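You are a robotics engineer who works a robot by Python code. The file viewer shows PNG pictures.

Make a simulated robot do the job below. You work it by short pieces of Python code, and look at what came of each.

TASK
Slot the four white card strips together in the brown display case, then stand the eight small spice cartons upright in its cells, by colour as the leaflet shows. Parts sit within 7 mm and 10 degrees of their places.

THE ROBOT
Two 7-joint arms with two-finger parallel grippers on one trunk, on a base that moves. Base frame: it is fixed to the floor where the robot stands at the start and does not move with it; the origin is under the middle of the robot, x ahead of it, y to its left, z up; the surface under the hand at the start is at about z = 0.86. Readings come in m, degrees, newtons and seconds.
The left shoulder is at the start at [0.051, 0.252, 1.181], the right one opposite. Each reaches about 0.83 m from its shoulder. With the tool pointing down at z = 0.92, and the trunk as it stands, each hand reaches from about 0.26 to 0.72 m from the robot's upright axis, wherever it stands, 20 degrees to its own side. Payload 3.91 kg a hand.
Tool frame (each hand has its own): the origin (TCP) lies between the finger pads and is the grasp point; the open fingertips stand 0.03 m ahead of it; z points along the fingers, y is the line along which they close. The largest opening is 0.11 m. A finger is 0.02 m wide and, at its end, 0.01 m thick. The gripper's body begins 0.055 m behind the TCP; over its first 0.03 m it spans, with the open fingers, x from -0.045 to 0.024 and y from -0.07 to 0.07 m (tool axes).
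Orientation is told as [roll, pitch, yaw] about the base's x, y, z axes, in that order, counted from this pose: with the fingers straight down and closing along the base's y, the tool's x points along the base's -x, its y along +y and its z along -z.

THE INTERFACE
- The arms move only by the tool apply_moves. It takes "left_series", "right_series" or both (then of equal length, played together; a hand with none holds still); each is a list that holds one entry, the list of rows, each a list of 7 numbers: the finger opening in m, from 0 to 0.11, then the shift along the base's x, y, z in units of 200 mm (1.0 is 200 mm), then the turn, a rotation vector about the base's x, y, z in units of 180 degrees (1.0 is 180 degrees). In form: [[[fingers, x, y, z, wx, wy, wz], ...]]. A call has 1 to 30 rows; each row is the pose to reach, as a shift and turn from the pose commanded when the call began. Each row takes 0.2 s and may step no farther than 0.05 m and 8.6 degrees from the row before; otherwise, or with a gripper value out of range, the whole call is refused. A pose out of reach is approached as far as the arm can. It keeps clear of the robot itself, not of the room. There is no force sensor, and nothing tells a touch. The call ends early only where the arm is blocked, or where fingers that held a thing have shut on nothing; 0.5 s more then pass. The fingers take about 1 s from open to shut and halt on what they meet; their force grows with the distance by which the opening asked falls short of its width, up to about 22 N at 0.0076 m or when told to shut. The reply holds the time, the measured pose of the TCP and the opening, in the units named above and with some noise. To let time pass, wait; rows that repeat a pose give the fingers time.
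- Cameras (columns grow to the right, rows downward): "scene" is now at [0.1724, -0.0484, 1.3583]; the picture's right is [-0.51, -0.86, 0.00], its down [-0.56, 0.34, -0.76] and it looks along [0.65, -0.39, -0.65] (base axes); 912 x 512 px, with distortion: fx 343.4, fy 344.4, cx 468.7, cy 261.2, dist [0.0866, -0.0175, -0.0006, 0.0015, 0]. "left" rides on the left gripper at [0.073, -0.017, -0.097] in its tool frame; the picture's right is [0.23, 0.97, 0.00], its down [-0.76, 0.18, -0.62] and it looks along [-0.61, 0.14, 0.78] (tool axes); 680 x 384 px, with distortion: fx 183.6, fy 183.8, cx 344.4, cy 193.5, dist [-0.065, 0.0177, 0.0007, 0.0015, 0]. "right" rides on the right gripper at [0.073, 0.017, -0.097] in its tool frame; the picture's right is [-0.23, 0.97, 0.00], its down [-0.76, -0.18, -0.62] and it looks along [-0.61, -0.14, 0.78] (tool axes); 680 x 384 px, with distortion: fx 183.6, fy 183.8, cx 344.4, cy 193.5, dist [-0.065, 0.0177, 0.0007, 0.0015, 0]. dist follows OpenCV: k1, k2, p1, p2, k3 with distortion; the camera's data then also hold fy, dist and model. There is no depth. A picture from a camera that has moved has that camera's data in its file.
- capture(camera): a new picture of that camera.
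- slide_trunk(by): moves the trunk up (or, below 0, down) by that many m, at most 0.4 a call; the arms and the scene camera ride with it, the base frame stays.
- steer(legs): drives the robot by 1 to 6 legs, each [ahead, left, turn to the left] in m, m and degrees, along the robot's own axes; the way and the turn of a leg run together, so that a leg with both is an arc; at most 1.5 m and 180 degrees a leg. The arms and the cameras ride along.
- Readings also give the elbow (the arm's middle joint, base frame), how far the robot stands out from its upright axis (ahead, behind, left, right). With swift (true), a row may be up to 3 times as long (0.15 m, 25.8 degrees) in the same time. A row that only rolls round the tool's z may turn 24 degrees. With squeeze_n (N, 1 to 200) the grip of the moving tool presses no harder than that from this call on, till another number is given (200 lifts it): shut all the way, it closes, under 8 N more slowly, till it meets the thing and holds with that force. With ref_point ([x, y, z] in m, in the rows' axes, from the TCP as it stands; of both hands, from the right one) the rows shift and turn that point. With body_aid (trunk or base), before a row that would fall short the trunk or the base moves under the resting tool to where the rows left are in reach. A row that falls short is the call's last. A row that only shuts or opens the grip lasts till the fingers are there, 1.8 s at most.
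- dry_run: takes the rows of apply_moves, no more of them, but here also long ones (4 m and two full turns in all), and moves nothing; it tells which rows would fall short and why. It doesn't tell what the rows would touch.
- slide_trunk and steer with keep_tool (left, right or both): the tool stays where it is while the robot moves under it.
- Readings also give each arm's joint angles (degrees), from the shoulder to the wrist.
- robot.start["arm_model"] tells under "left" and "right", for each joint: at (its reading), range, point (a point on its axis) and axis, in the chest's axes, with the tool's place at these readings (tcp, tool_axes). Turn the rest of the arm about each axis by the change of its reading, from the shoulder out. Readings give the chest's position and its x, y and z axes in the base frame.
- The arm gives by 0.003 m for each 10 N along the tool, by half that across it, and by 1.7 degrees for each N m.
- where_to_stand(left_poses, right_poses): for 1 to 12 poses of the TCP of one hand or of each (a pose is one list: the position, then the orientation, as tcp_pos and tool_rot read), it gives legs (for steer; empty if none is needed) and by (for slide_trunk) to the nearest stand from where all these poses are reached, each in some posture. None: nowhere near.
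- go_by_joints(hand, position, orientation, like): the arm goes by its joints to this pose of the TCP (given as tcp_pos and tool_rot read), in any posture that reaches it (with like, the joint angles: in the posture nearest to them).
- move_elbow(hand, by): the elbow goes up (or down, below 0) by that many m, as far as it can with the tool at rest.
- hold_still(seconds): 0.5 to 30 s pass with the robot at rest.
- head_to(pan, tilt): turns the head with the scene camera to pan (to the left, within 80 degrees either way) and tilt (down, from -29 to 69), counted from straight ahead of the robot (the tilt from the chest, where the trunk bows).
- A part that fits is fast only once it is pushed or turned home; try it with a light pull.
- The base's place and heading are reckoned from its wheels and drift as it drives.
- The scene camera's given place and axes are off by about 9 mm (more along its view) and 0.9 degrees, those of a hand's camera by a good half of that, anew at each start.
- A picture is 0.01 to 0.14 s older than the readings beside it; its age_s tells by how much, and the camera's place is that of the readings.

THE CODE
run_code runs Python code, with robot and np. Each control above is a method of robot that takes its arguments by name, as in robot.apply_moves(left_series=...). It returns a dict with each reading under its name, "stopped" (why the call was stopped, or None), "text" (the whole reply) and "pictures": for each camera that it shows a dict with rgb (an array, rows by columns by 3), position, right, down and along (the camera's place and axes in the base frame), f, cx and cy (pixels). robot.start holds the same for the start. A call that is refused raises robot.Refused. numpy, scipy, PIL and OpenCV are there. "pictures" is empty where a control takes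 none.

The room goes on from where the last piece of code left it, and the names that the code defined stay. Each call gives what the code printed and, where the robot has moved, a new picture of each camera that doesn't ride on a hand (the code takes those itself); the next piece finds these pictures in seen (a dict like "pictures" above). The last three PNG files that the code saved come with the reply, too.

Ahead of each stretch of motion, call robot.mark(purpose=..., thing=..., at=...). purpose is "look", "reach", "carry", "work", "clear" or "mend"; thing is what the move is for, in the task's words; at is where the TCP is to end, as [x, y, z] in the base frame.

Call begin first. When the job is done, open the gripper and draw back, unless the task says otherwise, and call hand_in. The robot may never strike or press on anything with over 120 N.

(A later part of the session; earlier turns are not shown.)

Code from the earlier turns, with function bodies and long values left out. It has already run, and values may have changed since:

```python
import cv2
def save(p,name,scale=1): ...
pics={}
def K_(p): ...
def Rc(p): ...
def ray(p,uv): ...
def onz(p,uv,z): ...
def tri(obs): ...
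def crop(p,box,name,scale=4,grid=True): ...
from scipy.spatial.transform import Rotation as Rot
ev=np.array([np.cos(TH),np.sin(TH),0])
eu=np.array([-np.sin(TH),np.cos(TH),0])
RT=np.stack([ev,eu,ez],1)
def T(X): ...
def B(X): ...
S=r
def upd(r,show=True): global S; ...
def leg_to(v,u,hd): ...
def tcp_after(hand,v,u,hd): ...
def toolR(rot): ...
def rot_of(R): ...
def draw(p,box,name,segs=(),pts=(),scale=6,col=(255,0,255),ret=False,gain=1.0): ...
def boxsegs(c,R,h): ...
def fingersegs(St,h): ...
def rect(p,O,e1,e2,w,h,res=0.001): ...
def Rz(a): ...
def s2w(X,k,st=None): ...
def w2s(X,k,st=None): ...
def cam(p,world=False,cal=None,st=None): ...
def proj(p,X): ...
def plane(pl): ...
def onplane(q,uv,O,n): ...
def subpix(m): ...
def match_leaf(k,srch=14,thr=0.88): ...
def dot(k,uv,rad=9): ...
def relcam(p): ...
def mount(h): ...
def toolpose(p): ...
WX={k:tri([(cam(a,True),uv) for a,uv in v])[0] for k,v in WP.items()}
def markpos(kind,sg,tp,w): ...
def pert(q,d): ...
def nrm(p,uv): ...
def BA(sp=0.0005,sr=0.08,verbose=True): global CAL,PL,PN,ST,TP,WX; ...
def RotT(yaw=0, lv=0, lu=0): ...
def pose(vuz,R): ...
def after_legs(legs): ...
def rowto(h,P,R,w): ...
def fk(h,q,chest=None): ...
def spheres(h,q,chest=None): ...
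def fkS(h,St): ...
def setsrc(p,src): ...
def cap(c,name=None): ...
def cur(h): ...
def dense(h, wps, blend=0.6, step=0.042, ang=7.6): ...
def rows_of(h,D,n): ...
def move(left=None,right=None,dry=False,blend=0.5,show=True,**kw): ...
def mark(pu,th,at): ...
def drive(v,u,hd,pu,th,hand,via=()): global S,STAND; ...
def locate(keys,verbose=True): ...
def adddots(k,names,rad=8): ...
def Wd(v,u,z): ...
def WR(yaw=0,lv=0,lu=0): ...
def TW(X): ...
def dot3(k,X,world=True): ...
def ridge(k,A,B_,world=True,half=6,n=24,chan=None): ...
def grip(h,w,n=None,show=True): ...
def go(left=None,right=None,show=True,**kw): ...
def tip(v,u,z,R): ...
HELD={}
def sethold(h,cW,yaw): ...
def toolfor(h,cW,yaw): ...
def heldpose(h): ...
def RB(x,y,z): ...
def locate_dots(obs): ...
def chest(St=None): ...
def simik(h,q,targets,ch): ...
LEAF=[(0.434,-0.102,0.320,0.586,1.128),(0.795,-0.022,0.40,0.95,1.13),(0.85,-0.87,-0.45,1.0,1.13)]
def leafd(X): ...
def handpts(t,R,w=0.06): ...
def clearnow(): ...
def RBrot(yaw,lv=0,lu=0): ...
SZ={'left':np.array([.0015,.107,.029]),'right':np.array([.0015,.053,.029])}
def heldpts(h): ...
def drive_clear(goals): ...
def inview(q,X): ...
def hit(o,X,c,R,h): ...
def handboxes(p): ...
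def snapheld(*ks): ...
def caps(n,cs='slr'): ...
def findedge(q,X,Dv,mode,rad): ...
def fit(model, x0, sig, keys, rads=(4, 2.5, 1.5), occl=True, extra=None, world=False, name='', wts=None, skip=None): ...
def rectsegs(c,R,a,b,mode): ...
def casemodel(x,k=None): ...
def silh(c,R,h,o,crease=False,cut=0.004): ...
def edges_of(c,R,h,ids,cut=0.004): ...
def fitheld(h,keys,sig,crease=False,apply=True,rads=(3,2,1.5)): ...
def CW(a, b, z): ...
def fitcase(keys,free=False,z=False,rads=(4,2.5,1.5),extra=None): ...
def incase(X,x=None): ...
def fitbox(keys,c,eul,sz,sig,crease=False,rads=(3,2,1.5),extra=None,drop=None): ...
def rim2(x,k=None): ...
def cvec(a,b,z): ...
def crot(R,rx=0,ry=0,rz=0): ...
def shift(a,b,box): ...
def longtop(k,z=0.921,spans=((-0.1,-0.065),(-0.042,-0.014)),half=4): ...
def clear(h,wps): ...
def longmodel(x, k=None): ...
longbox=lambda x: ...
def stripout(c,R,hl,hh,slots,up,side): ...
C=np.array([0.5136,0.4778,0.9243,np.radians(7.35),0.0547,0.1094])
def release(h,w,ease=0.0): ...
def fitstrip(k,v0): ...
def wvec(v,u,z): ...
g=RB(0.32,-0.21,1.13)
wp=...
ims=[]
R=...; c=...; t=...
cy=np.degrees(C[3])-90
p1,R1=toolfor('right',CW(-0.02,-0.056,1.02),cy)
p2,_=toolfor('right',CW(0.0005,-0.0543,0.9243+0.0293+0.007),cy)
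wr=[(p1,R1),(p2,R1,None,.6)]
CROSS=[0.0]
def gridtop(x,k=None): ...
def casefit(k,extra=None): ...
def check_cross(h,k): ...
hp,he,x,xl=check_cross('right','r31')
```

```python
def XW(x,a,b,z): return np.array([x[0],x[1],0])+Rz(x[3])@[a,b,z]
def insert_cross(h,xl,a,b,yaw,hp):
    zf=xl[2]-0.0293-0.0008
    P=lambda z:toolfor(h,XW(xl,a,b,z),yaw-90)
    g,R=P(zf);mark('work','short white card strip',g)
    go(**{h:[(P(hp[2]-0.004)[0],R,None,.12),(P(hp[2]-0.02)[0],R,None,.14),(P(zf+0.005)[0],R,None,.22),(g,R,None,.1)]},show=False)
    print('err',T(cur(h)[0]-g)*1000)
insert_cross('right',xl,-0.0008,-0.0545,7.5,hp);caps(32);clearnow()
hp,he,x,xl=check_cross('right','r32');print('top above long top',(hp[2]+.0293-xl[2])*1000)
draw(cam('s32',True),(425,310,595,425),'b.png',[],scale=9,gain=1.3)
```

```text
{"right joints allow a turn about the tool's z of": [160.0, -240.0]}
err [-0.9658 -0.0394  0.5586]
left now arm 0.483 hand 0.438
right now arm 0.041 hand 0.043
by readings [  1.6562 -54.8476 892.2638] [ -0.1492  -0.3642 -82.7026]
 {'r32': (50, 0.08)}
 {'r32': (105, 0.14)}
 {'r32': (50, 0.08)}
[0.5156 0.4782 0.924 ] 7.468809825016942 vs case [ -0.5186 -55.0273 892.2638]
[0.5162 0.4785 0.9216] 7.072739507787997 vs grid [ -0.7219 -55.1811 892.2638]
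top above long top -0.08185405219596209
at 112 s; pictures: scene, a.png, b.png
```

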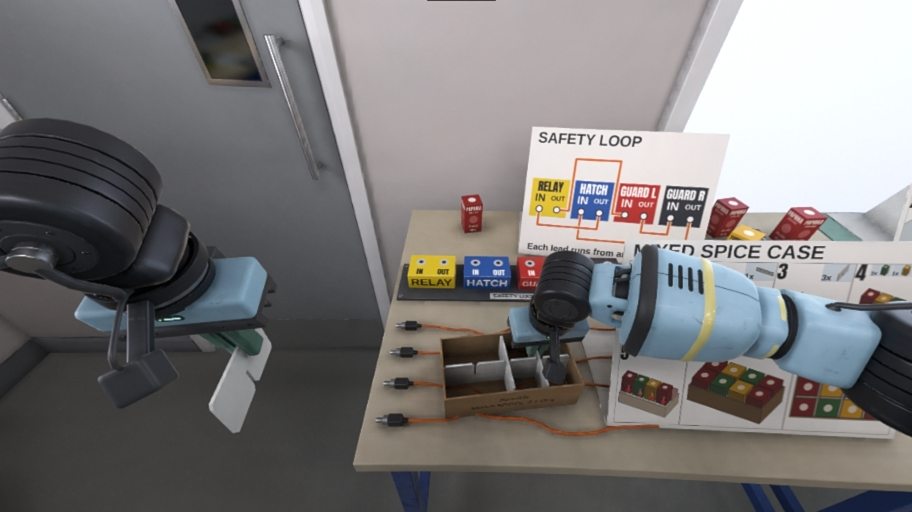

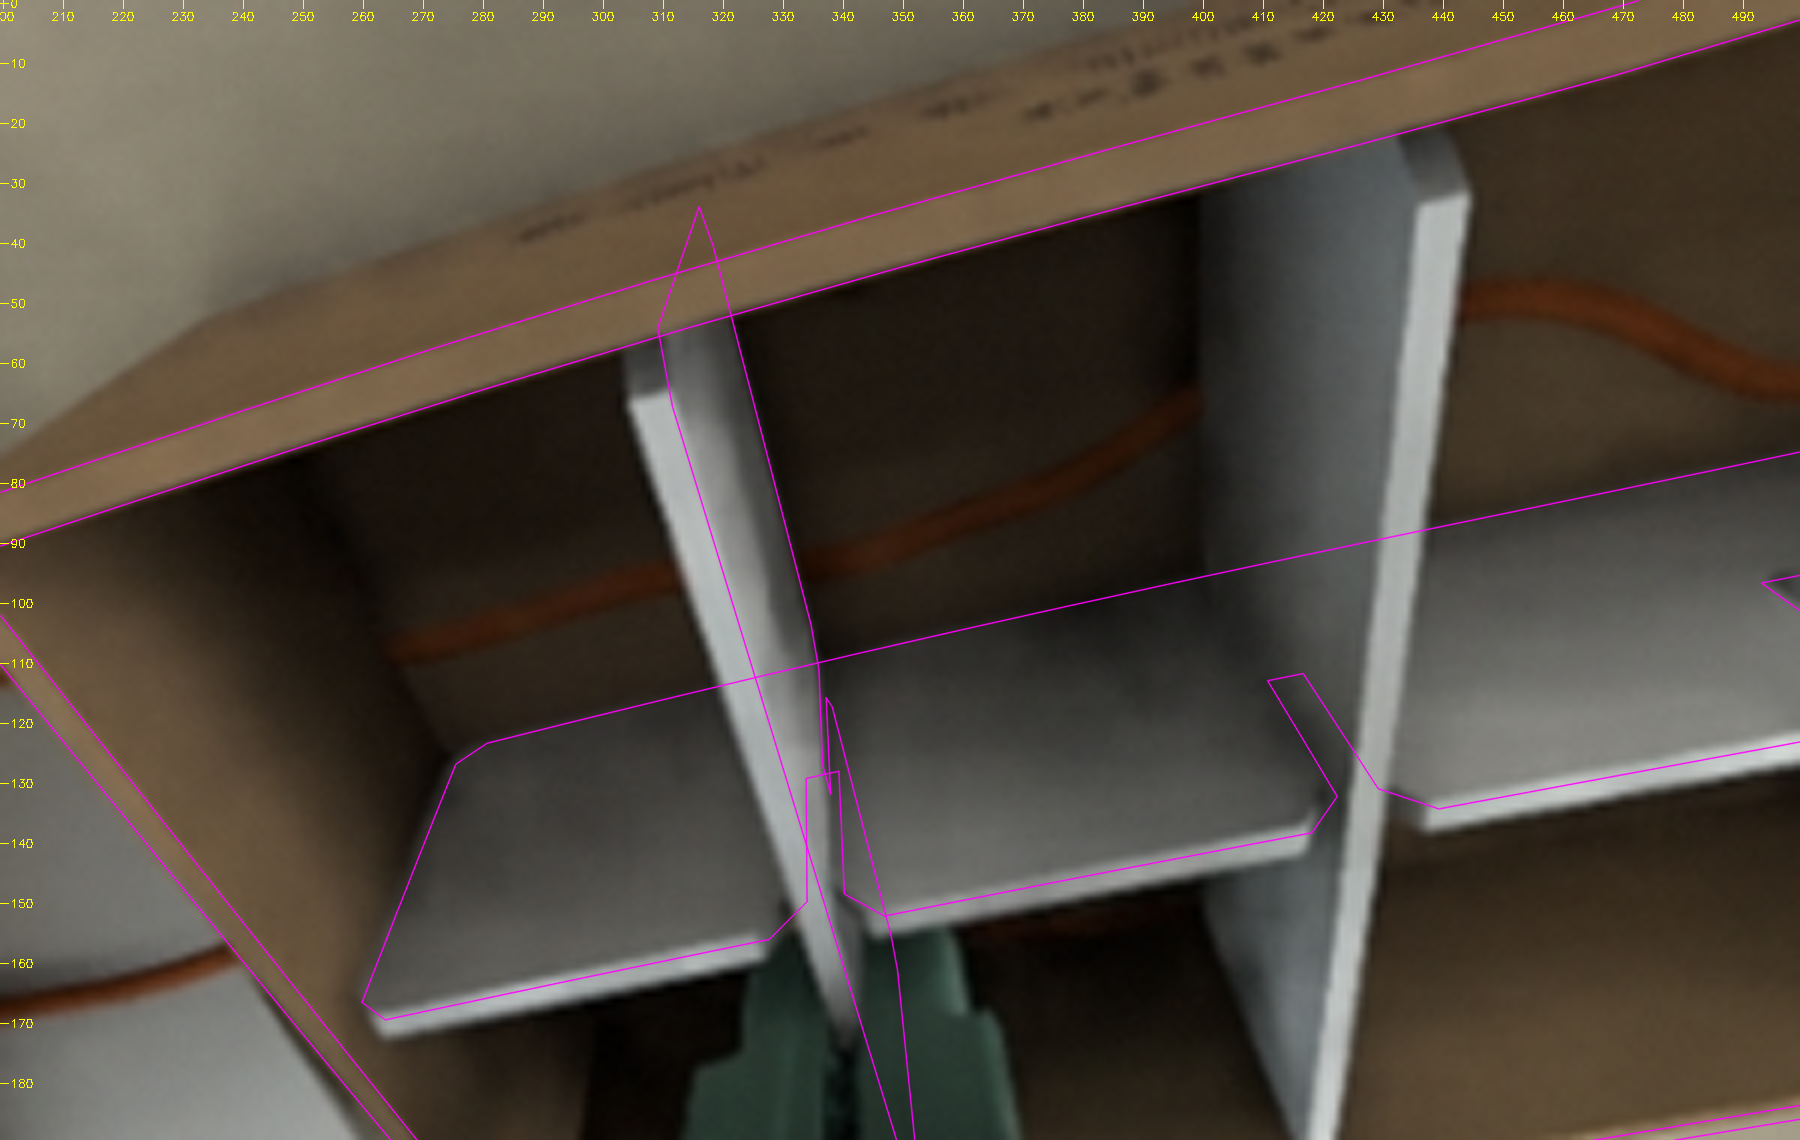

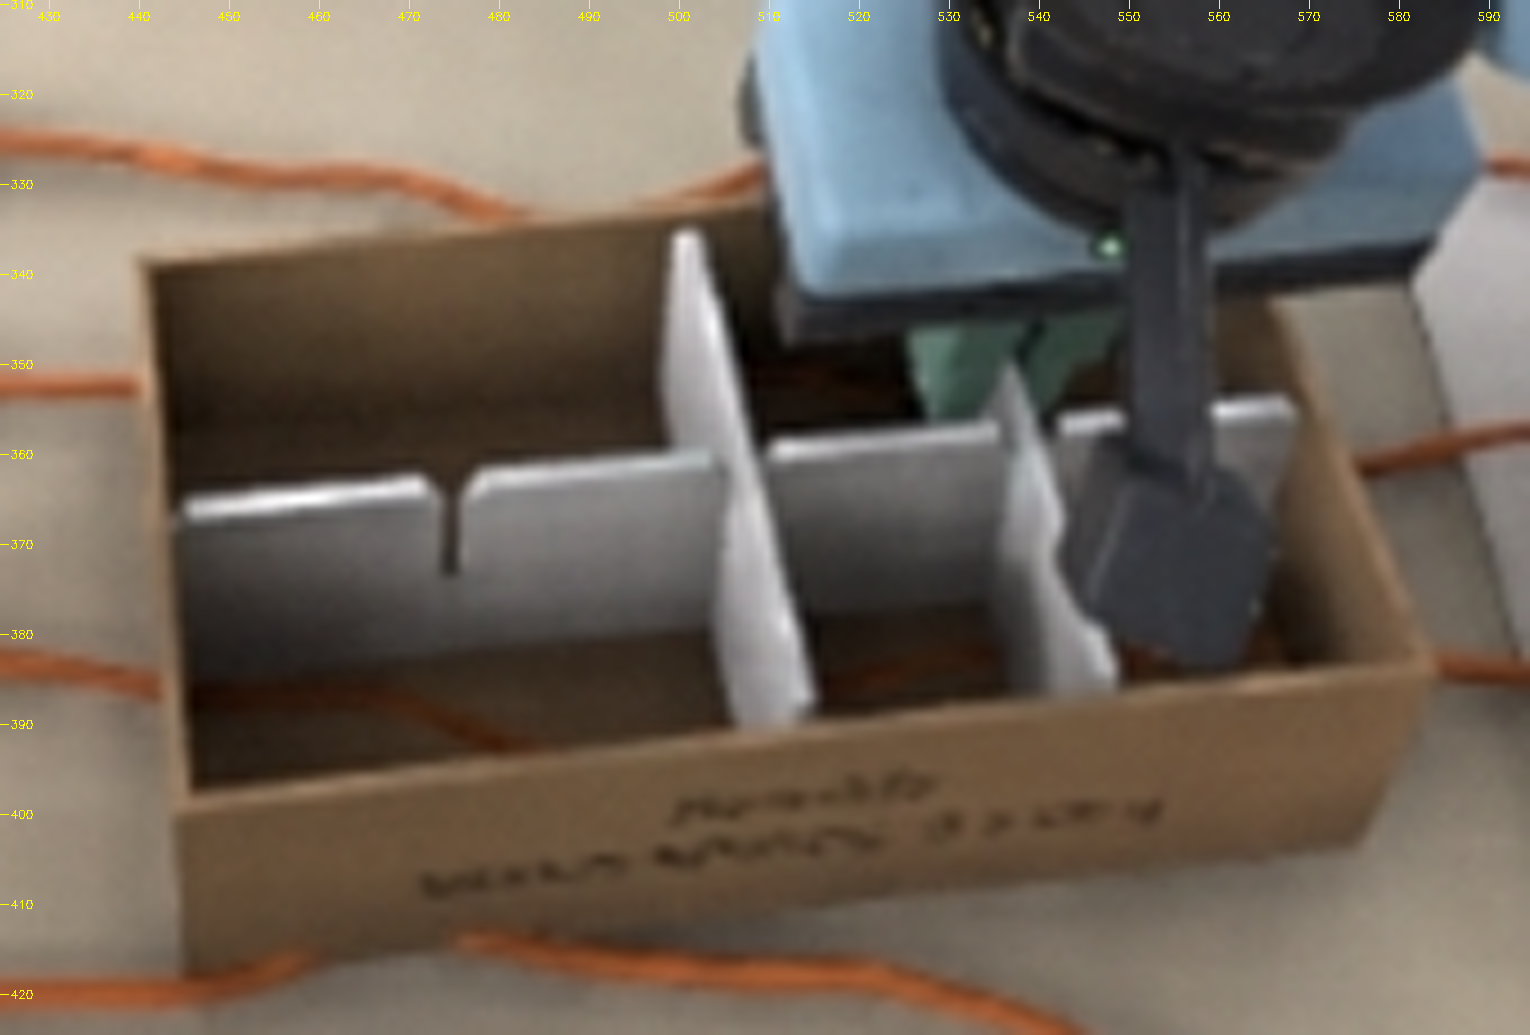

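```python
CS=np.array([0.0238,0.0238,0.045]);CY={}
def fitcarton(keys,c,yaw,free=False,zfree=False,rads=(3,2,1.5),extra=None):
    s=.002 if free else 1e-6
    c,e,sz=fitbox(keys,np.array(c,float),[0,0,yaw],CS,[.01,.01,.003 if zfree else 1e-6,1e-6,1e-6,.2,s,s,s],crease=True,rads=rads,extra=extra);return c,e[2],sz
def yawscan(k,X):
    q=cam(k,True);a=rect(q,X-.04*ev-.04*eu,ev,eu,161,161,0.0005).astype(np.float32);a=cv2.GaussianBlur(a,(0,0),1.5)
    gx=cv2.Sobel(a,cv2.CV_32F,1,0);gy=cv2.Sobel(a,cv2.CV_32F,0,1);sc=[]
    for y in np.arange(-45,45):
        s=0
        for j in range(4):
            th=np.radians(y+90*j);n=np.array([np.cos(th),np.sin(th)]);P=80+n*47.6+np.outer(np.linspace(-40,40,21),[-n[1],n[0]]);i=np.round(P).astype(int)
            s+=np.sqrt(np.linalg.norm(gx[i[:,1],i[:,0]]*n[0]+gy[i[:,1],i[:,0]]*n[1],axis=1)).mean()
        sc.append(s)
    return float(np.argmax(sc)-45)
WX['R4']=dot3('s30',WX['R4'])[1]
for nme,k in [('G1','s4'),('R1','l4'),('G2','s4'),('Y1','l9'),('R2','l9'),('R3','l9'),('Y2','l5'),('R4','s30')]:
    X=dot3(k,WX[nme])[1];y=yawscan(k,X);c,yy,sz=fitcarton([k],T(X)-[0,0,0.045],y,free=nme in('G1','R1'),rads=(2,1.5));CY[nme]=yy;print(nme,T(WX[nme]),c,y,round(yy,1),sz)
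print(fitcarton(['r5','l4','s4'],T(WX['R1'])-[0,0,.045],CY['R1'],free=True,zfree=True))
```

```text
Traceback (most recent call last):
  File "code50", line 16, in <module>
    WX['R4']=dot3('s30',WX['R4'])[1]
                        ~~^^^^^^
KeyError: 'R4'
at 112 s; pictures: none, as the robot has not moved
```

```python
WX['R4']=dot3('s30',onz(cam('s30',True),[(471,199)],0.95)[0])[1];WX['Y2']=B([0.7132,0.1212,0.95])
for nme,k in [('G1','s4'),('R1','l4'),('G2','s4'),('Y1','l9'),('R2','l9'),('R3','l9'),('Y2','l5'),('R4','s30')]:
    X=dot3(k,WX[nme])[1];y=yawscan(k,X);c,yy,sz=fitcarton([k],T(X)-[0,0,0.045],y,free=nme in('G1','R1'),rads=(2,1.5));CY[nme]=yy;print(nme,T(WX[nme]),c,y,round(yy,1),sz)
print(fitcarton(['r5','l4','s4'],T(WX['R1'])-[0,0,.045],CY['R1'],free=True,zfree=True))
t,R=cur('right');g=RB(0.42,-0.27,1.215)
mark('clear','short white card strip',t+[0,0,0.045])
release('right',0.018,0.0);CROSS=[0,-0.0548]
go(right=[(t+[0,0,0.045],R,0.02,.6)],show=False)
wr=[(t+wvec(-0.06,-0.02,0.15),R,0.04,1.1),(g,RBrot(55),0.075,1.1)]
p1,R1=toolfor('left',CW(-0.02,0.075,1.02),cy);p2,_=toolfor('left',CW(0.002,0.0545,0.9243+0.0293+0.007),cy)
wl=[(p1,R1,None,.6),(p2,R1,None,.6)]
if min(clear('right',wr),clear('left',wl))>0.03:
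    mark('carry','short white card strip',p2)
    go(left=wl,right=wr);caps(33);hp,he,x,xl=check_cross('left','l33')
```

```text
box {'s4': (76, 0.12)}
G1 [ 0.4626 -0.2945  0.9496] [ 0.4627 -0.2947  0.9046] -11.0 -12.3 [0.0238 0.0238 0.0456]
box {'l4': (78, 0.18)}
R1 [ 0.5447 -0.2869  0.95  ] [ 0.5432 -0.2866  0.905 ] -18.0 -16.5 [0.0237 0.0236 0.0448]
box {'s4': (76, 0.13)}
G2 [ 0.7548 -0.1554  0.9509] [ 0.755  -0.1554  0.9059] -7.0 -5.4 [0.0238 0.0238 0.045 ]
box {'l9': (63, 0.2)}
Y1 [ 0.8378 -0.0838  0.9501] [ 0.8375 -0.0841  0.9051] 38.0 37.8 [0.0238 0.0238 0.045 ]
box {'l9': (78, 0.35)}
R2 [ 0.9611 -0.1177  0.9507] [ 0.9608 -0.1183  0.9057] 9.0 12.8 [0.0238 0.0238 0.045 ]
box {'l9': (76, 0.2)}
R3 [ 0.9191 -0.2644  0.9507] [ 0.9186 -0.2647  0.9057] 0.0 5.0 [0.0238 0.0238 0.045 ]
box {'l5': (67, 0.09)}
Y2 [0.7132 0.1212 0.95  ] [0.7132 0.1231 0.905 ] -20.0 -19.7 [0.0238 0.0238 0.045 ]
box {'s30': (77, 0.13)}
R4 [0.9741 0.538  0.95  ] [0.9741 0.5386 0.905 ] 11.0 11.6 [0.0238 0.0238 0.045 ]
box {'r5': (56, 0.15), 'l4': (73, 0.24), 's4': (77, 0.41)}
(array([ 0.5438, -0.2868,  0.9051]), np.float64(-15.908349962946218), array([0.0243, 0.0239, 0.0436]))
released 0.0184 None
{"right joints allow a turn about the tool's z of": [130.0, -240.0]}
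right leaflet clearance arm 0.069 (end 0.209) hand 0.043 (end 0.072) q [ 104.   49.  -71.  103.   99. -112.    1.] elbow [0.3229 0.0646 1.2878]
left leaflet clearance arm 0.177 (end 0.177) hand 0.154 (end 0.154) q [ 107.    6. -112.   92.  -95.   70.  -85.] elbow [0.4229 0.8103 1.2912]
t 117.6 stopped None
left T [0.5076 0.5407 1.0009] rot [0.0, -12.1, -35.3] w 0.0025 q [106.6, 6.7, -111.5, 92.4, -95.1, 69.9, -85.3] elbT [0.4004 0.8179 1.294 ]
right T [0.4911 0.2887 1.2151] rot [0.0, -0.1, 12.6] w 0.0749 q [112.0, 50.8, -81.9, 103.3, 103.0, -106.0, -0.4] elbT [0.2979 0.064  1.3133]
robot T [0.0668 0.552 ] -42.5 trunk [-0.509, 0.006] out [0.486, 0.28, 0.328, 0.562] head [0.0, 42.1]
{"left joints allow a turn about the tool's z of": [80.0, -260.0], "right joints allow a turn about the tool's z of": [170.0, -170.0]}
by readings [  2.9337  55.4939 962.0145] [  0.0454  -0.4412 -82.8829]
 {'l33': (65, 0.25)}
 {'l33': (139, 0.11)}
 {'l33': (65, 0.26)}
[0.5151 0.478  0.9235] 7.516874656097964 vs case [  1.5872  55.4598 962.0145]
[0.5158 0.4776 0.9211] 7.351378366650274 vs grid [  0.8113  55.9768 962.0145]
at 118 s; pictures: scene, a.png
```

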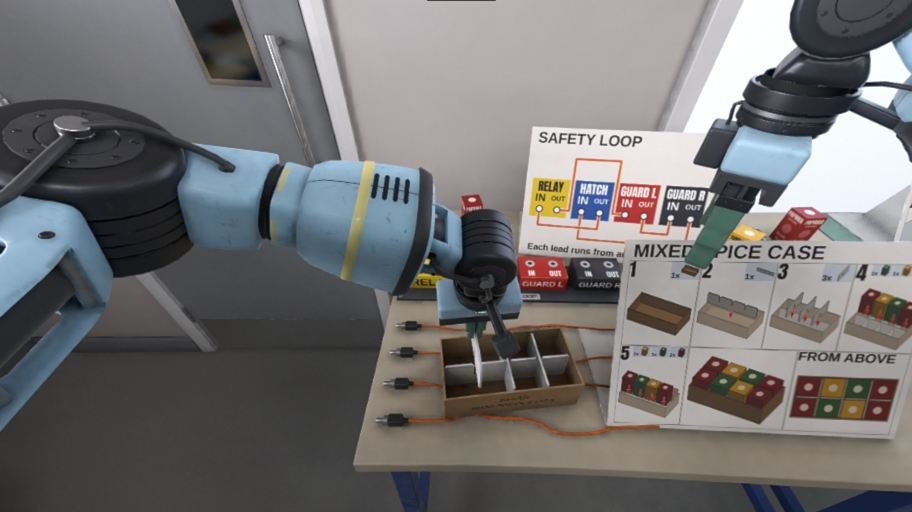

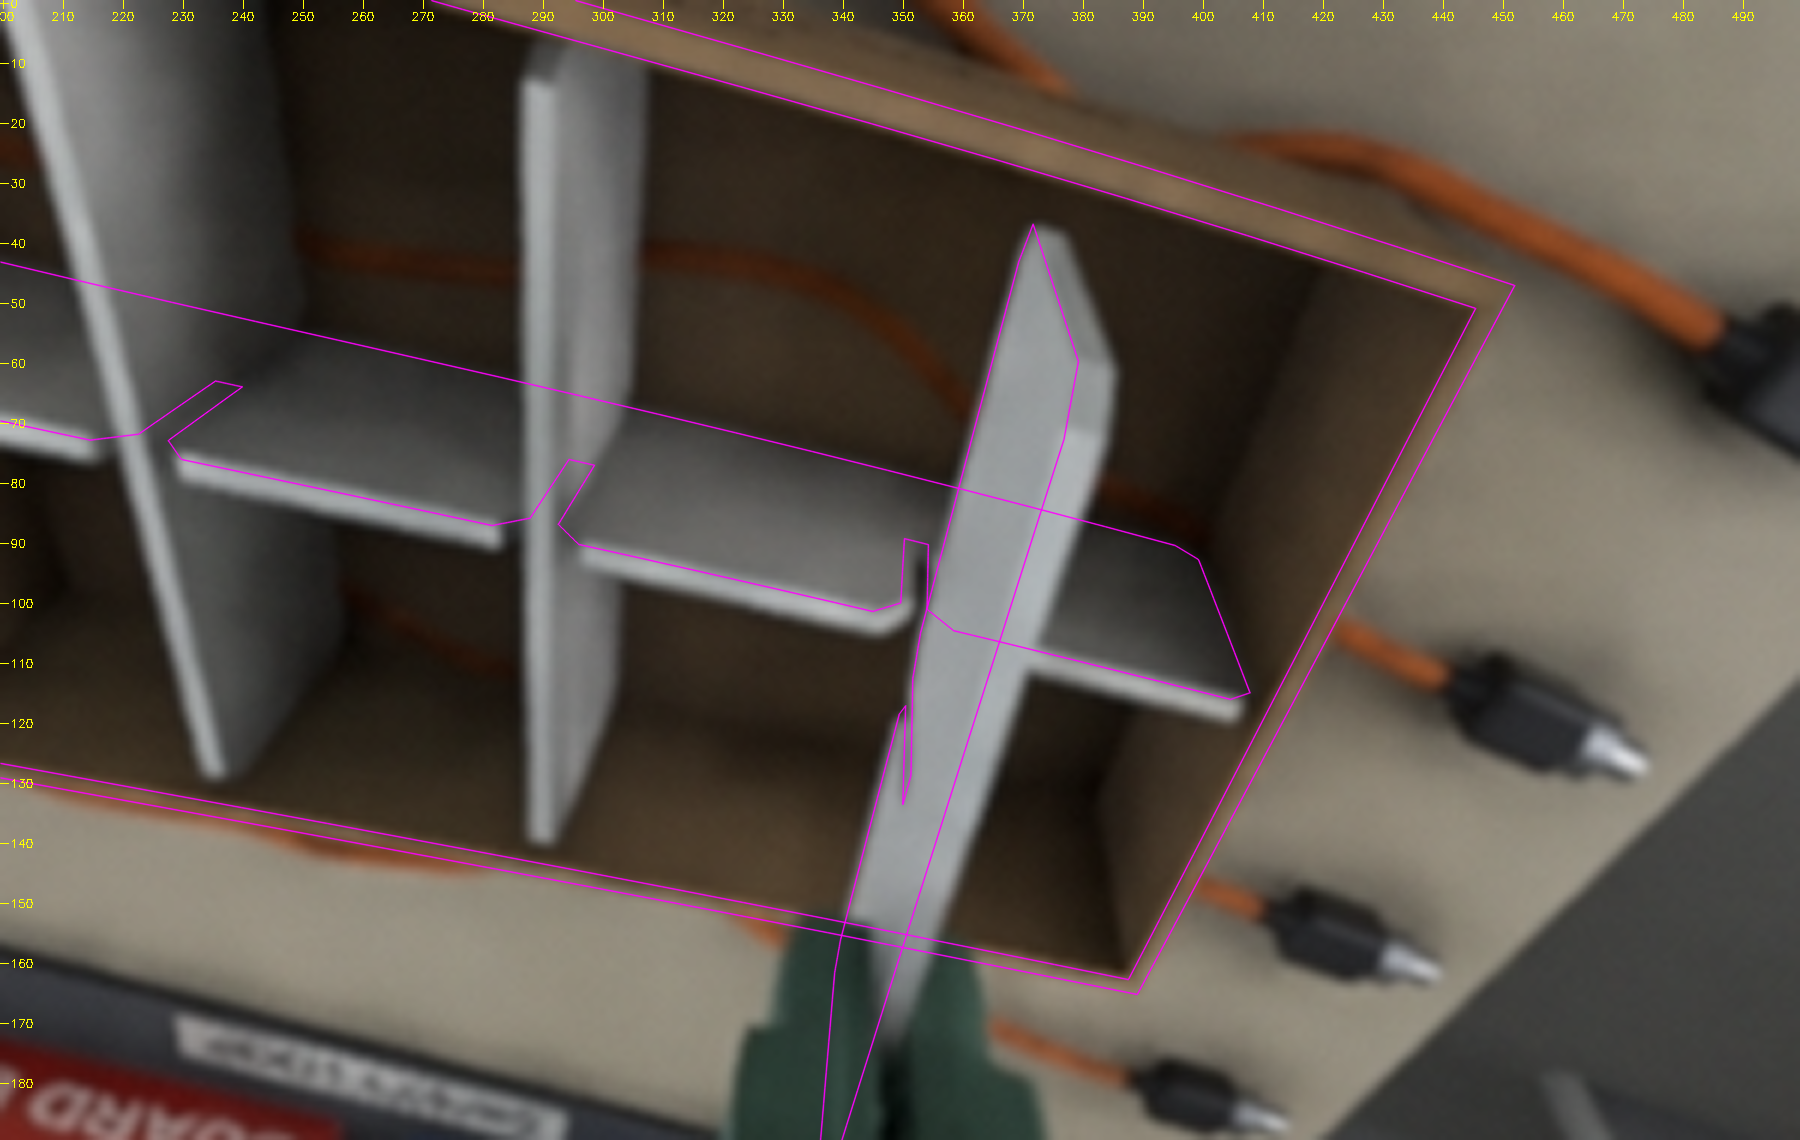

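```python
insert_cross('left',xl,-0.0003,0.0549,7.4,hp);caps(34)
hp,he,x,xl=check_cross('left','l34');print('top above long top',(hp[2]+.0293-xl[2])*1000)
```

```text
{"left joints allow a turn about the tool's z of": [90.0, -290.0]}
err [ 0.4904 -0.0433 -0.1311]
by readings [  2.2625  54.3291 890.8471] [ -0.0554   0.1454 -82.3574]
 {'l34': (68, 0.24)}
 {'l34': (119, 0.17)}
 {'l34': (68, 0.24)}
[0.5152 0.4774 0.9243] 7.529701145988924 vs case [  0.8884  54.9514 890.8471]
[0.5157 0.4768 0.9219] 7.307740039060429 vs grid [  0.3157  55.589  890.8471]
top above long top -1.7533741723168017
at 120 s; pictures: scene, a.png
```

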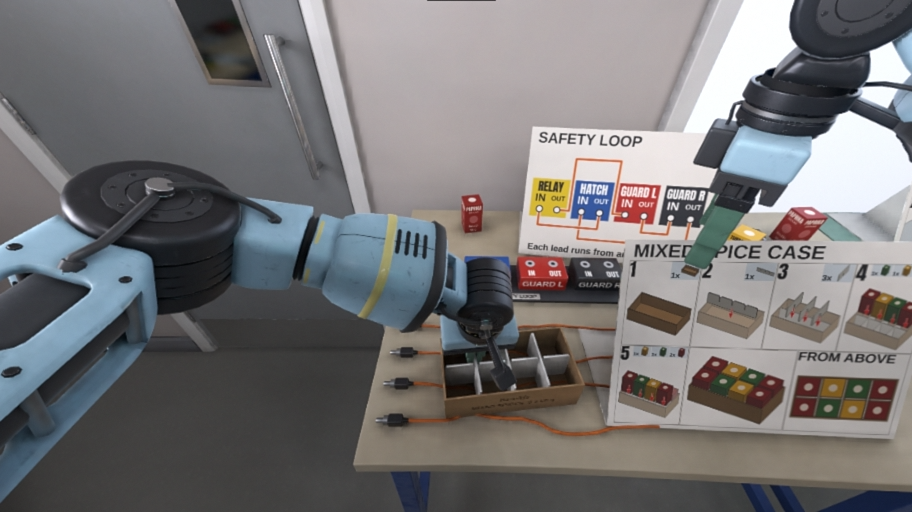

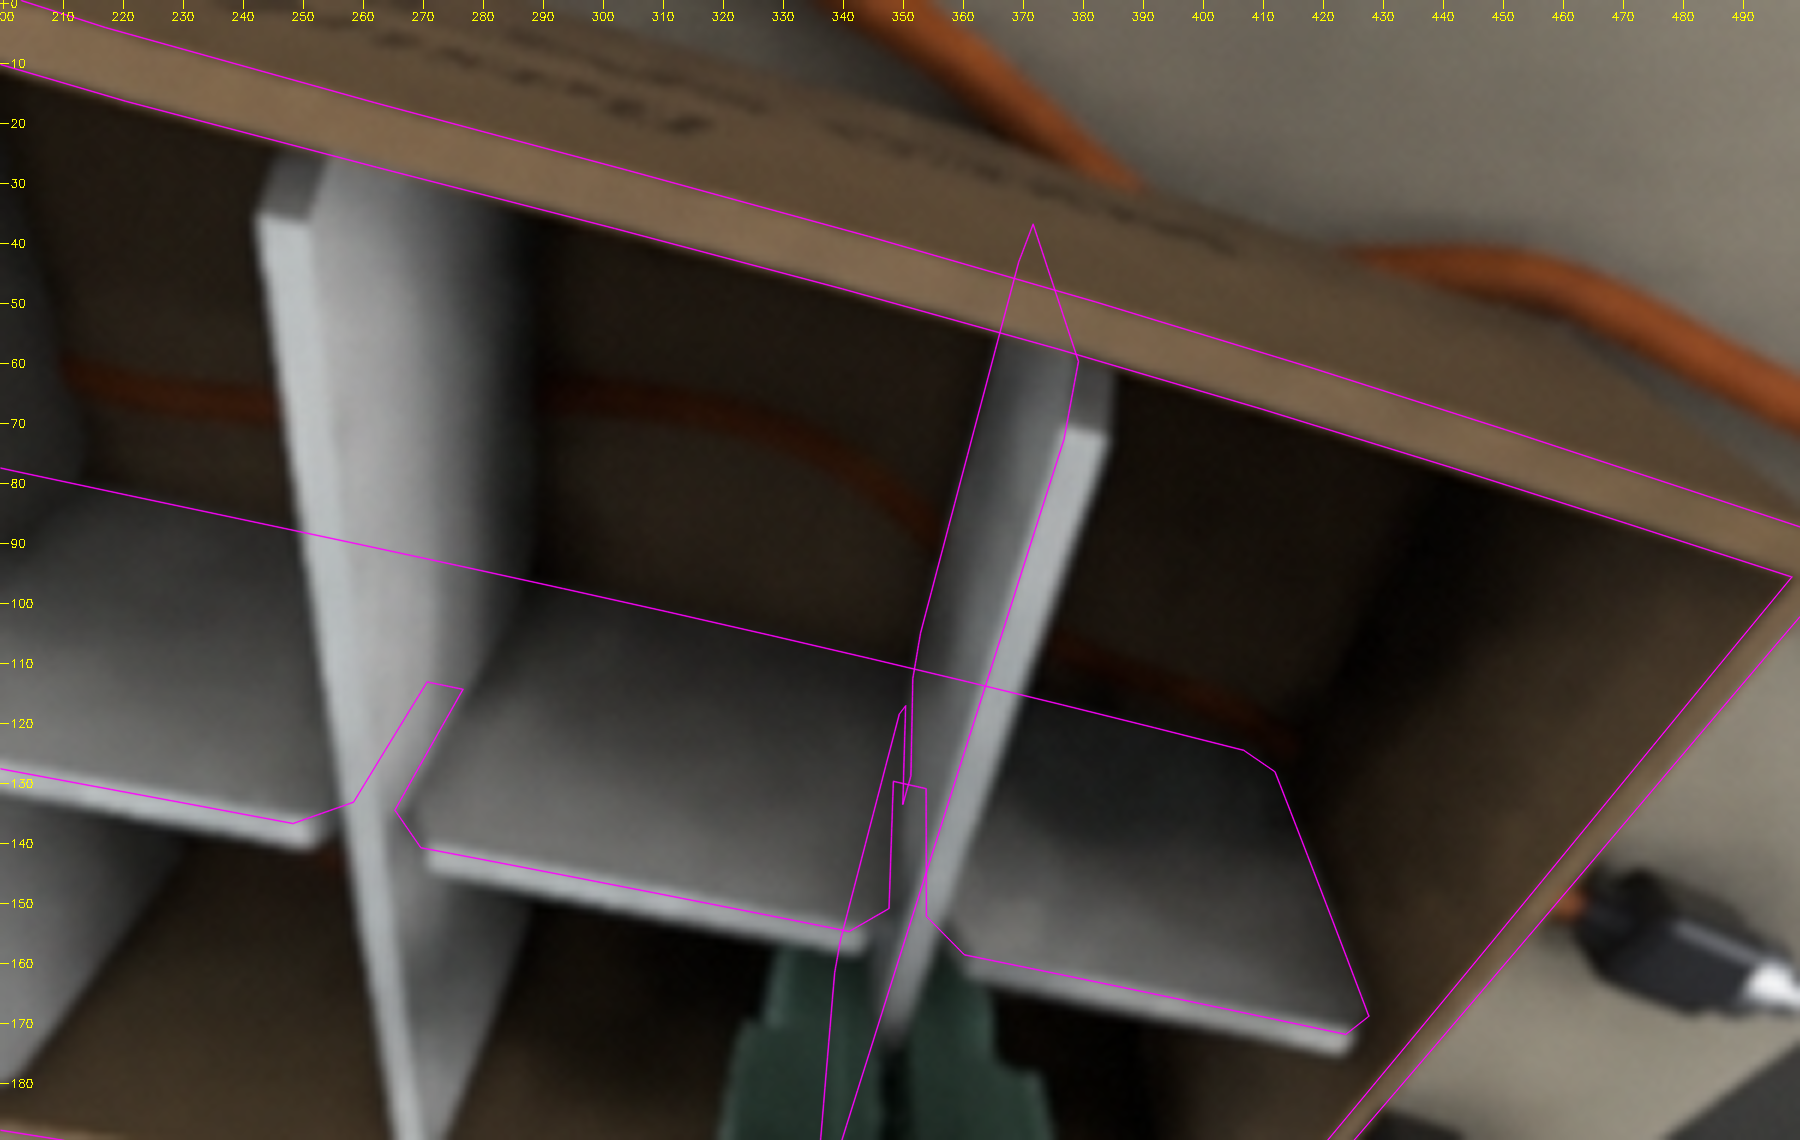

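```python
def lean(R,a): return R@Rot.from_euler('y',-a,degrees=True).as_matrix()
t,R=cur('left');g=RB(0.47,0.20,1.08)
mark('clear','short white card strip',g)
release('left',0.018,0.0);CROSS=[0.0002,-0.0545,0.0545]
go(left=[(t+[0,0,0.05],R,0.02,.6),(g,lean(RBrot(14),33),0.075)]);caps(35)
draw(cam('s35',True),(425,310,595,425),'a.png',[],scale=9,gain=1.3)
goals=[(0.265,0.32,-2.3)]
if drive_clear(goals)>0.045:
    drive(*goals[-1],'reach','red and yellow spice cartons','left');caps(36)
    save(pics['l36'],'b.png',2);save(pics['r36'],'c.png',2)
    locate(['s36','l36']);print('robot',TW([*S['robot x, y, heading'][:2],0]))
```

```text
released 0.0184 None
t 123.2 stopped None
left T [0.5347 0.7584 1.0812] rot [-0.1, -32.5, -28.5] w 0.0736 q [122.3, 39.3, -121.3, 119.3, -115.7, 70.1, -79.6] elbT [0.3226 0.996  1.3539]
right T [0.4913 0.2885 1.2147] rot [0.0, -0.1, 12.5] w 0.0749 q [111.8, 50.7, -81.9, 103.3, 102.9, -105.9, -0.4] elbT [0.2996 0.0608 1.3165]
robot T [0.0668 0.5519] -42.5 trunk [-0.509, 0.006] out [0.51, 0.28, 0.518, 0.562] head [0.0, 42.1]
{"left joints allow a turn about the tool's z of": [100.0, -290.0]}
drive: leaflet clearance 0.055, table leg 0.316
t 126.2 stopped None
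left T [0.7223 0.5075 1.0809] rot [-0.1, -32.6, -30.8] w 0.0736 q [122.2, 39.2, -121.3, 119.3, -115.7, 70.1, -79.6] elbT [0.5207 0.7528 1.3554]
right T [0.6589 0.0388 1.2142] rot [0.0, 0.1, 10.3] w 0.0749 q [111.8, 50.7, -81.9, 103.3, 102.9, -105.9, -0.4] elbT [ 0.4603 -0.1756  1.3145]
robot T [0.2398 0.3203] -45.3 trunk [-0.509, 0.005] out [0.51, 0.28, 0.518, 0.562] head [0.0, 42.1]
stand 8 [131, 0] shift [ 0.0183 -0.0039] deg -0.85 rms 0.12
robot [0.2581 0.3163 0.    ]
at 126 s; pictures: scene, a.png, b.png, c.png
```

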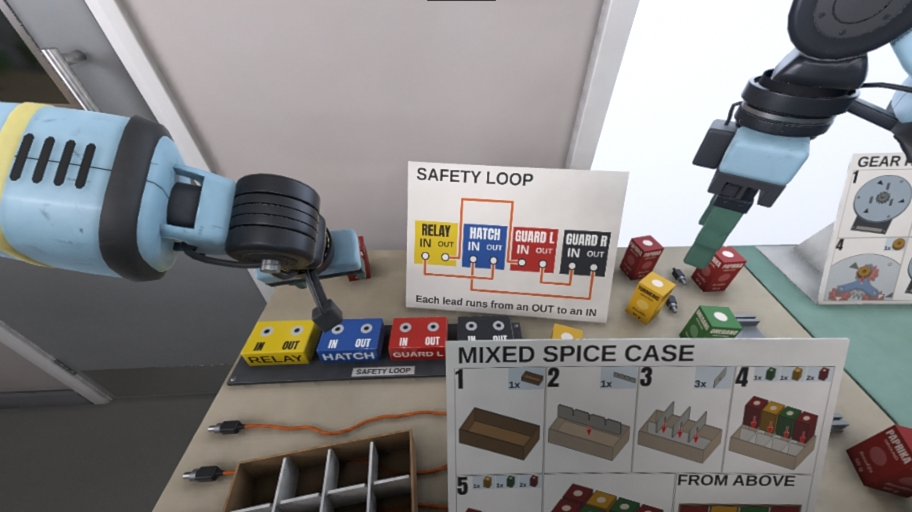

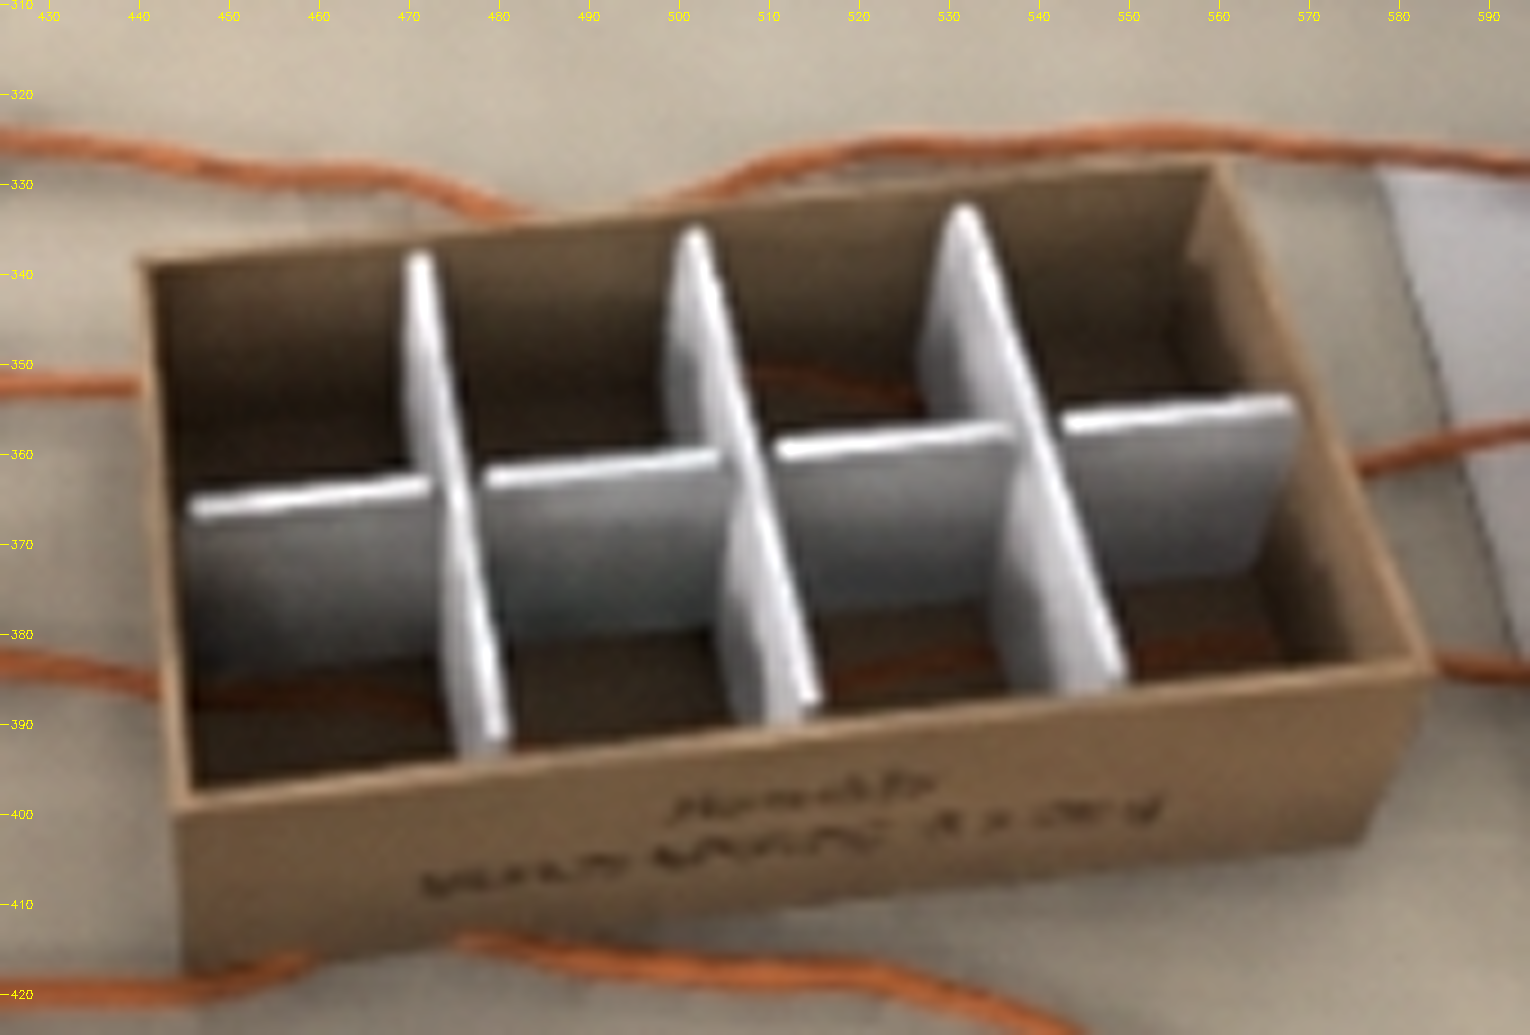

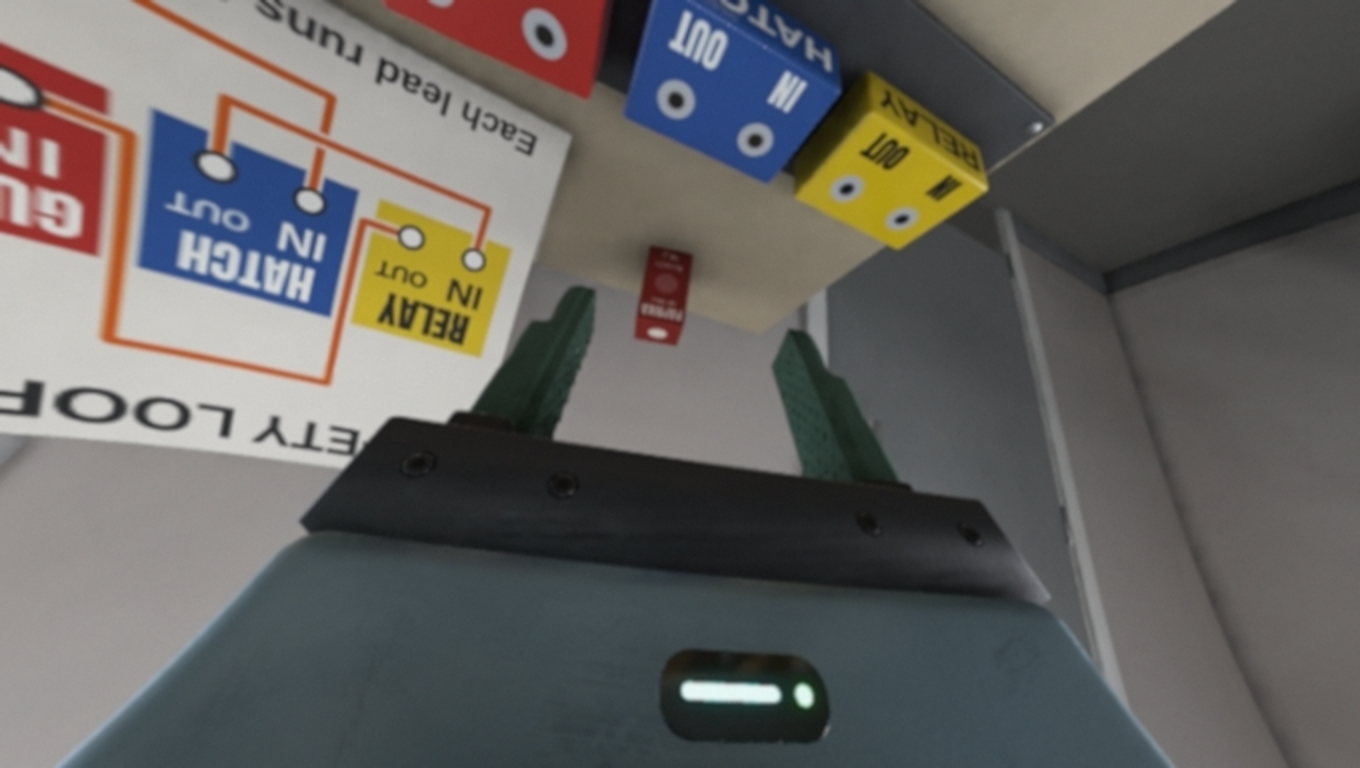

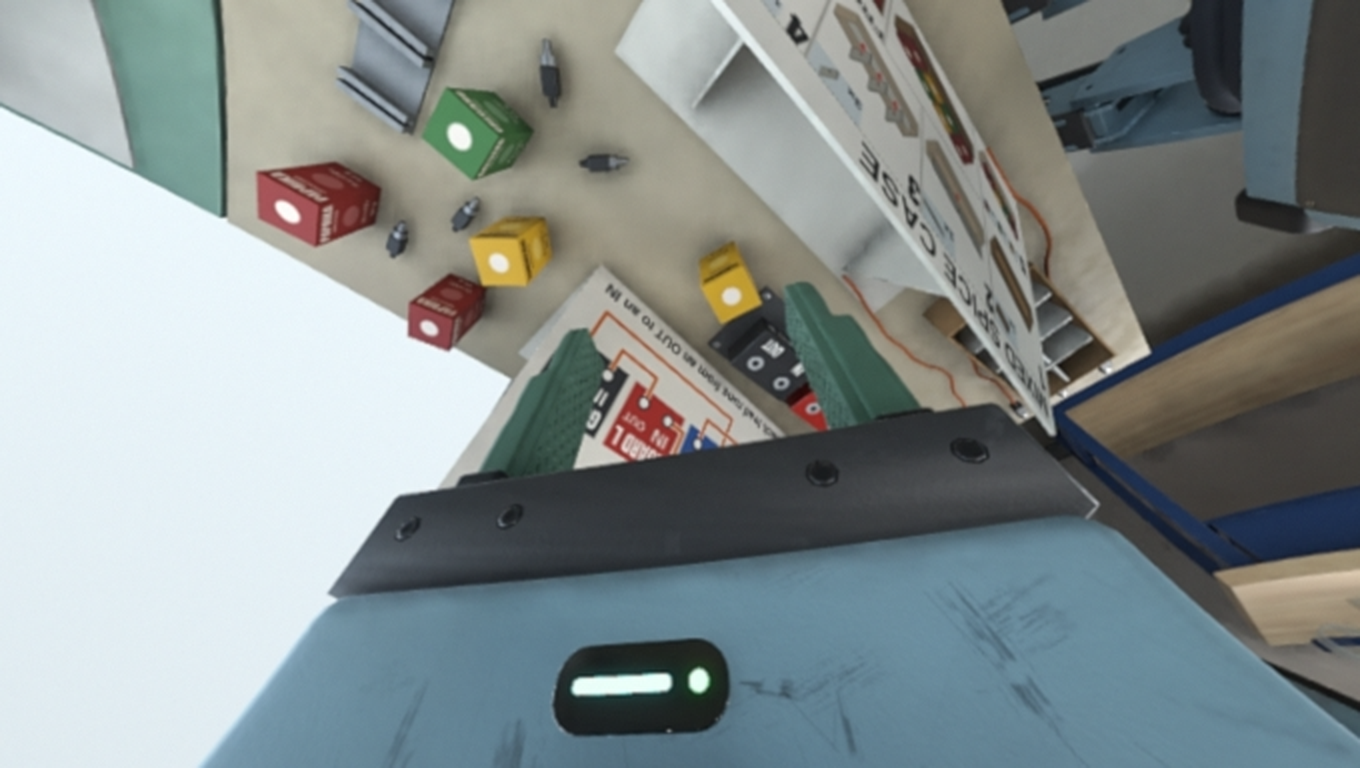

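```python
s,l,r_=cam('s36',True),cam('l36',True),cam('r36',True)
print('leaf2 BL',T(tri([(s,(406,308)),(l,(286,67))])[0]),'BR',T(tri([(s,(607,322)),(r_,(301,132))])[0]))
print('leaf2 TL',T(tri([(s,(408,161)),(cam('s28',True),(335,116))])[0]),'TR',T(tri([(s,(628,172)),(cam('s28',True),(504,140))])[0]))
print('leaf1 TL',T(tri([(s,(446,340)),(r_,(527,216))])[0]),T(tri([(s,(849,338)),(cam('l5',True),(496,17))])[0]))
print('hatch socket',T(tri([(s,(342,328)),(l,(377,70))])[0]))
cR4,yR4,_=fitcarton(['l36'],T(WX['R4'])-[0,0,.045],11.6);print(cR4,yR4)
cY2,yY2,_=fitcarton(['r36'],T(WX['Y2'])-[0,0,.045],-19.7);print(cY2,yY2)
def grasp_pose(c,yaw,ln,depth,fwd=0.0,up=0.0):
    R0_=WR(yaw);R=lean(R0_,ln);return Wd(c[0],c[1],c[2]+0.045-depth+up)-R0_[:,0]*fwd-0.03*R[:,2],R
for ln in (25,30,35):
    g,R=grasp_pose(cR4,yR4,ln,0.017,0.005);wp=[(g+wvec(-.02,0,.05),R),(g,R)];print(ln);clear('left',wp);move(left=wp,dry=True)
g,R=grasp_pose(cY2,yY2+90,0,0.018);wp=[(g+[0,0,.2],R),(g,R)];clear('right',wp);move(right=wp,dry=True)
```

```text
leaf2 BL [0.8668 0.418  0.8555] BR [0.803  0.0031 0.8743]
leaf2 TL [1.0087 0.3986 1.1237] TR [ 0.9592 -0.017   1.124 ]
leaf1 TL [0.5875 0.3188 1.1255] [ 0.5871 -0.0982  1.1253]
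hatch socket [0.7913 0.5337 0.8856]
box {'l36': (60, 0.25)}
[0.9739 0.5377 0.905 ] 11.87851279860606
box {'r36': (90, 0.26)}
[0.7128 0.1221 0.905 ] -21.255457120942594
25
left leaflet clearance arm 0.072 (end 0.072) hand 0.064 (end 0.065) q [  95.   15. -115.   39.  -90.   52. -135.] elbow [0.6076 0.6128 1.2225]
9 rows: every row is in reach
30
left leaflet clearance arm 0.073 (end 0.073) hand 0.062 (end 0.062) q [  96.   18. -118.   48.  -98.   47. -125.] elbow [0.6053 0.6308 1.2306]
9 rows: every row is in reach
35
left leaflet clearance arm 0.075 (end 0.075) hand 0.060 (end 0.060) q [  97.   20. -121.   54. -107.   44. -114.] elbow [0.6033 0.642  1.236 ]
9 rows: every row is in reach
right leaflet clearance arm 0.010 (end 0.010) hand 0.062 (end 0.071) q [ 89.  36. -94.  96.  81. -81. -10.] elbow [ 0.5299 -0.1207  1.2052]
10 rows: every row is in reach
at 126 s; pictures: scene
```

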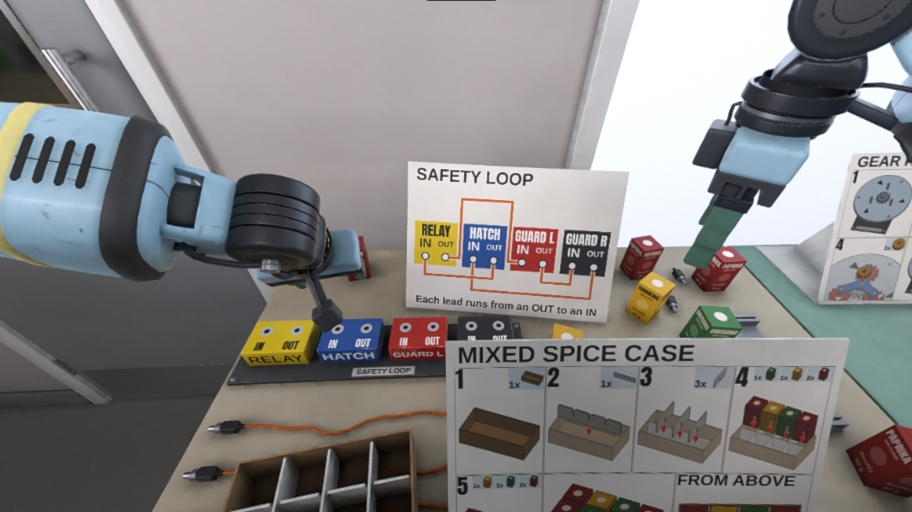

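```python
LEAF[1]=(0.81,-0.022,0.418,0.96,1.13)
gl,Rl=grasp_pose(cR4,yR4,28,0.017,0.004);gr,Rr=grasp_pose(cY2,-20.3+90,0,0.018)
mark('reach','red and yellow spice cartons',gr)
upd(robot.move_elbow(hand='right',by=0.095))
wl=[(gl+wvec(-.025,-.005,.05),Rl),(gl,Rl,None,.6)];wr=[(gr+[0,0,.2],Rr),(gr+[0,0,.05],Rr),(gr,Rr,None,.6)]
if min(clear('left',wl),clear('right',wr))>0.042:
    go(left=wl,right=wr);clearnow();caps(37)
    def atgrasp(h,k,c,y):
        c2,y2,_=fitcarton([k],c,y,rads=(6,3,2),zfree=True);t,R=cur(h);print(h,c2,y2,'in tool mm',(Wd(*c2)-t)@R*1000)
        return c2,y2,draw(cam(k,True),(200,20,490,250),'',boxsegs(B(c2),RT@Rz(np.radians(y2)),CS),scale=3,ret=True)
    cl,yl,a=atgrasp('left','l37',cR4,yR4);cr,yr,b=atgrasp('right','r37',cY2,-20.3);save(np.hstack([a,b]),'a.png')
```

```text
t 127.9 stopped None
left T [0.7225 0.507  1.0808] rot [0.0, -32.7, -30.8] w 0.0736 q [122.5, 39.3, -121.2, 119.5, -115.7, 70.3, -79.6] elbT [0.5207 0.7528 1.3554]
right T [0.6585 0.039  1.2147] rot [0.0, 0.1, 10.3] w 0.0749 q [139.2, 47.5, -118.3, 103.3, 116.3, -87.8, -6.8] elbT [ 0.4281 -0.1673  1.4022]
robot T [0.2399 0.32  ] -45.3 trunk [-0.509, 0.005] out [0.51, 0.28, 0.519, 0.558] head [0.0, 42.1]
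left leaflet clearance arm 0.062 (end 0.062) hand 0.044 (end 0.044) q [  96.   18. -117.   45.  -95.   49. -128.] elbow [0.6064 0.6268 1.2283]
right leaflet clearance arm 0.036 (end 0.036) hand 0.062 (end 0.081) q [ 110.   29. -125.   96.   98.  -60.  -11.] elbow [ 0.5483 -0.0924  1.3009]
at 128 s; pictures: scene
```

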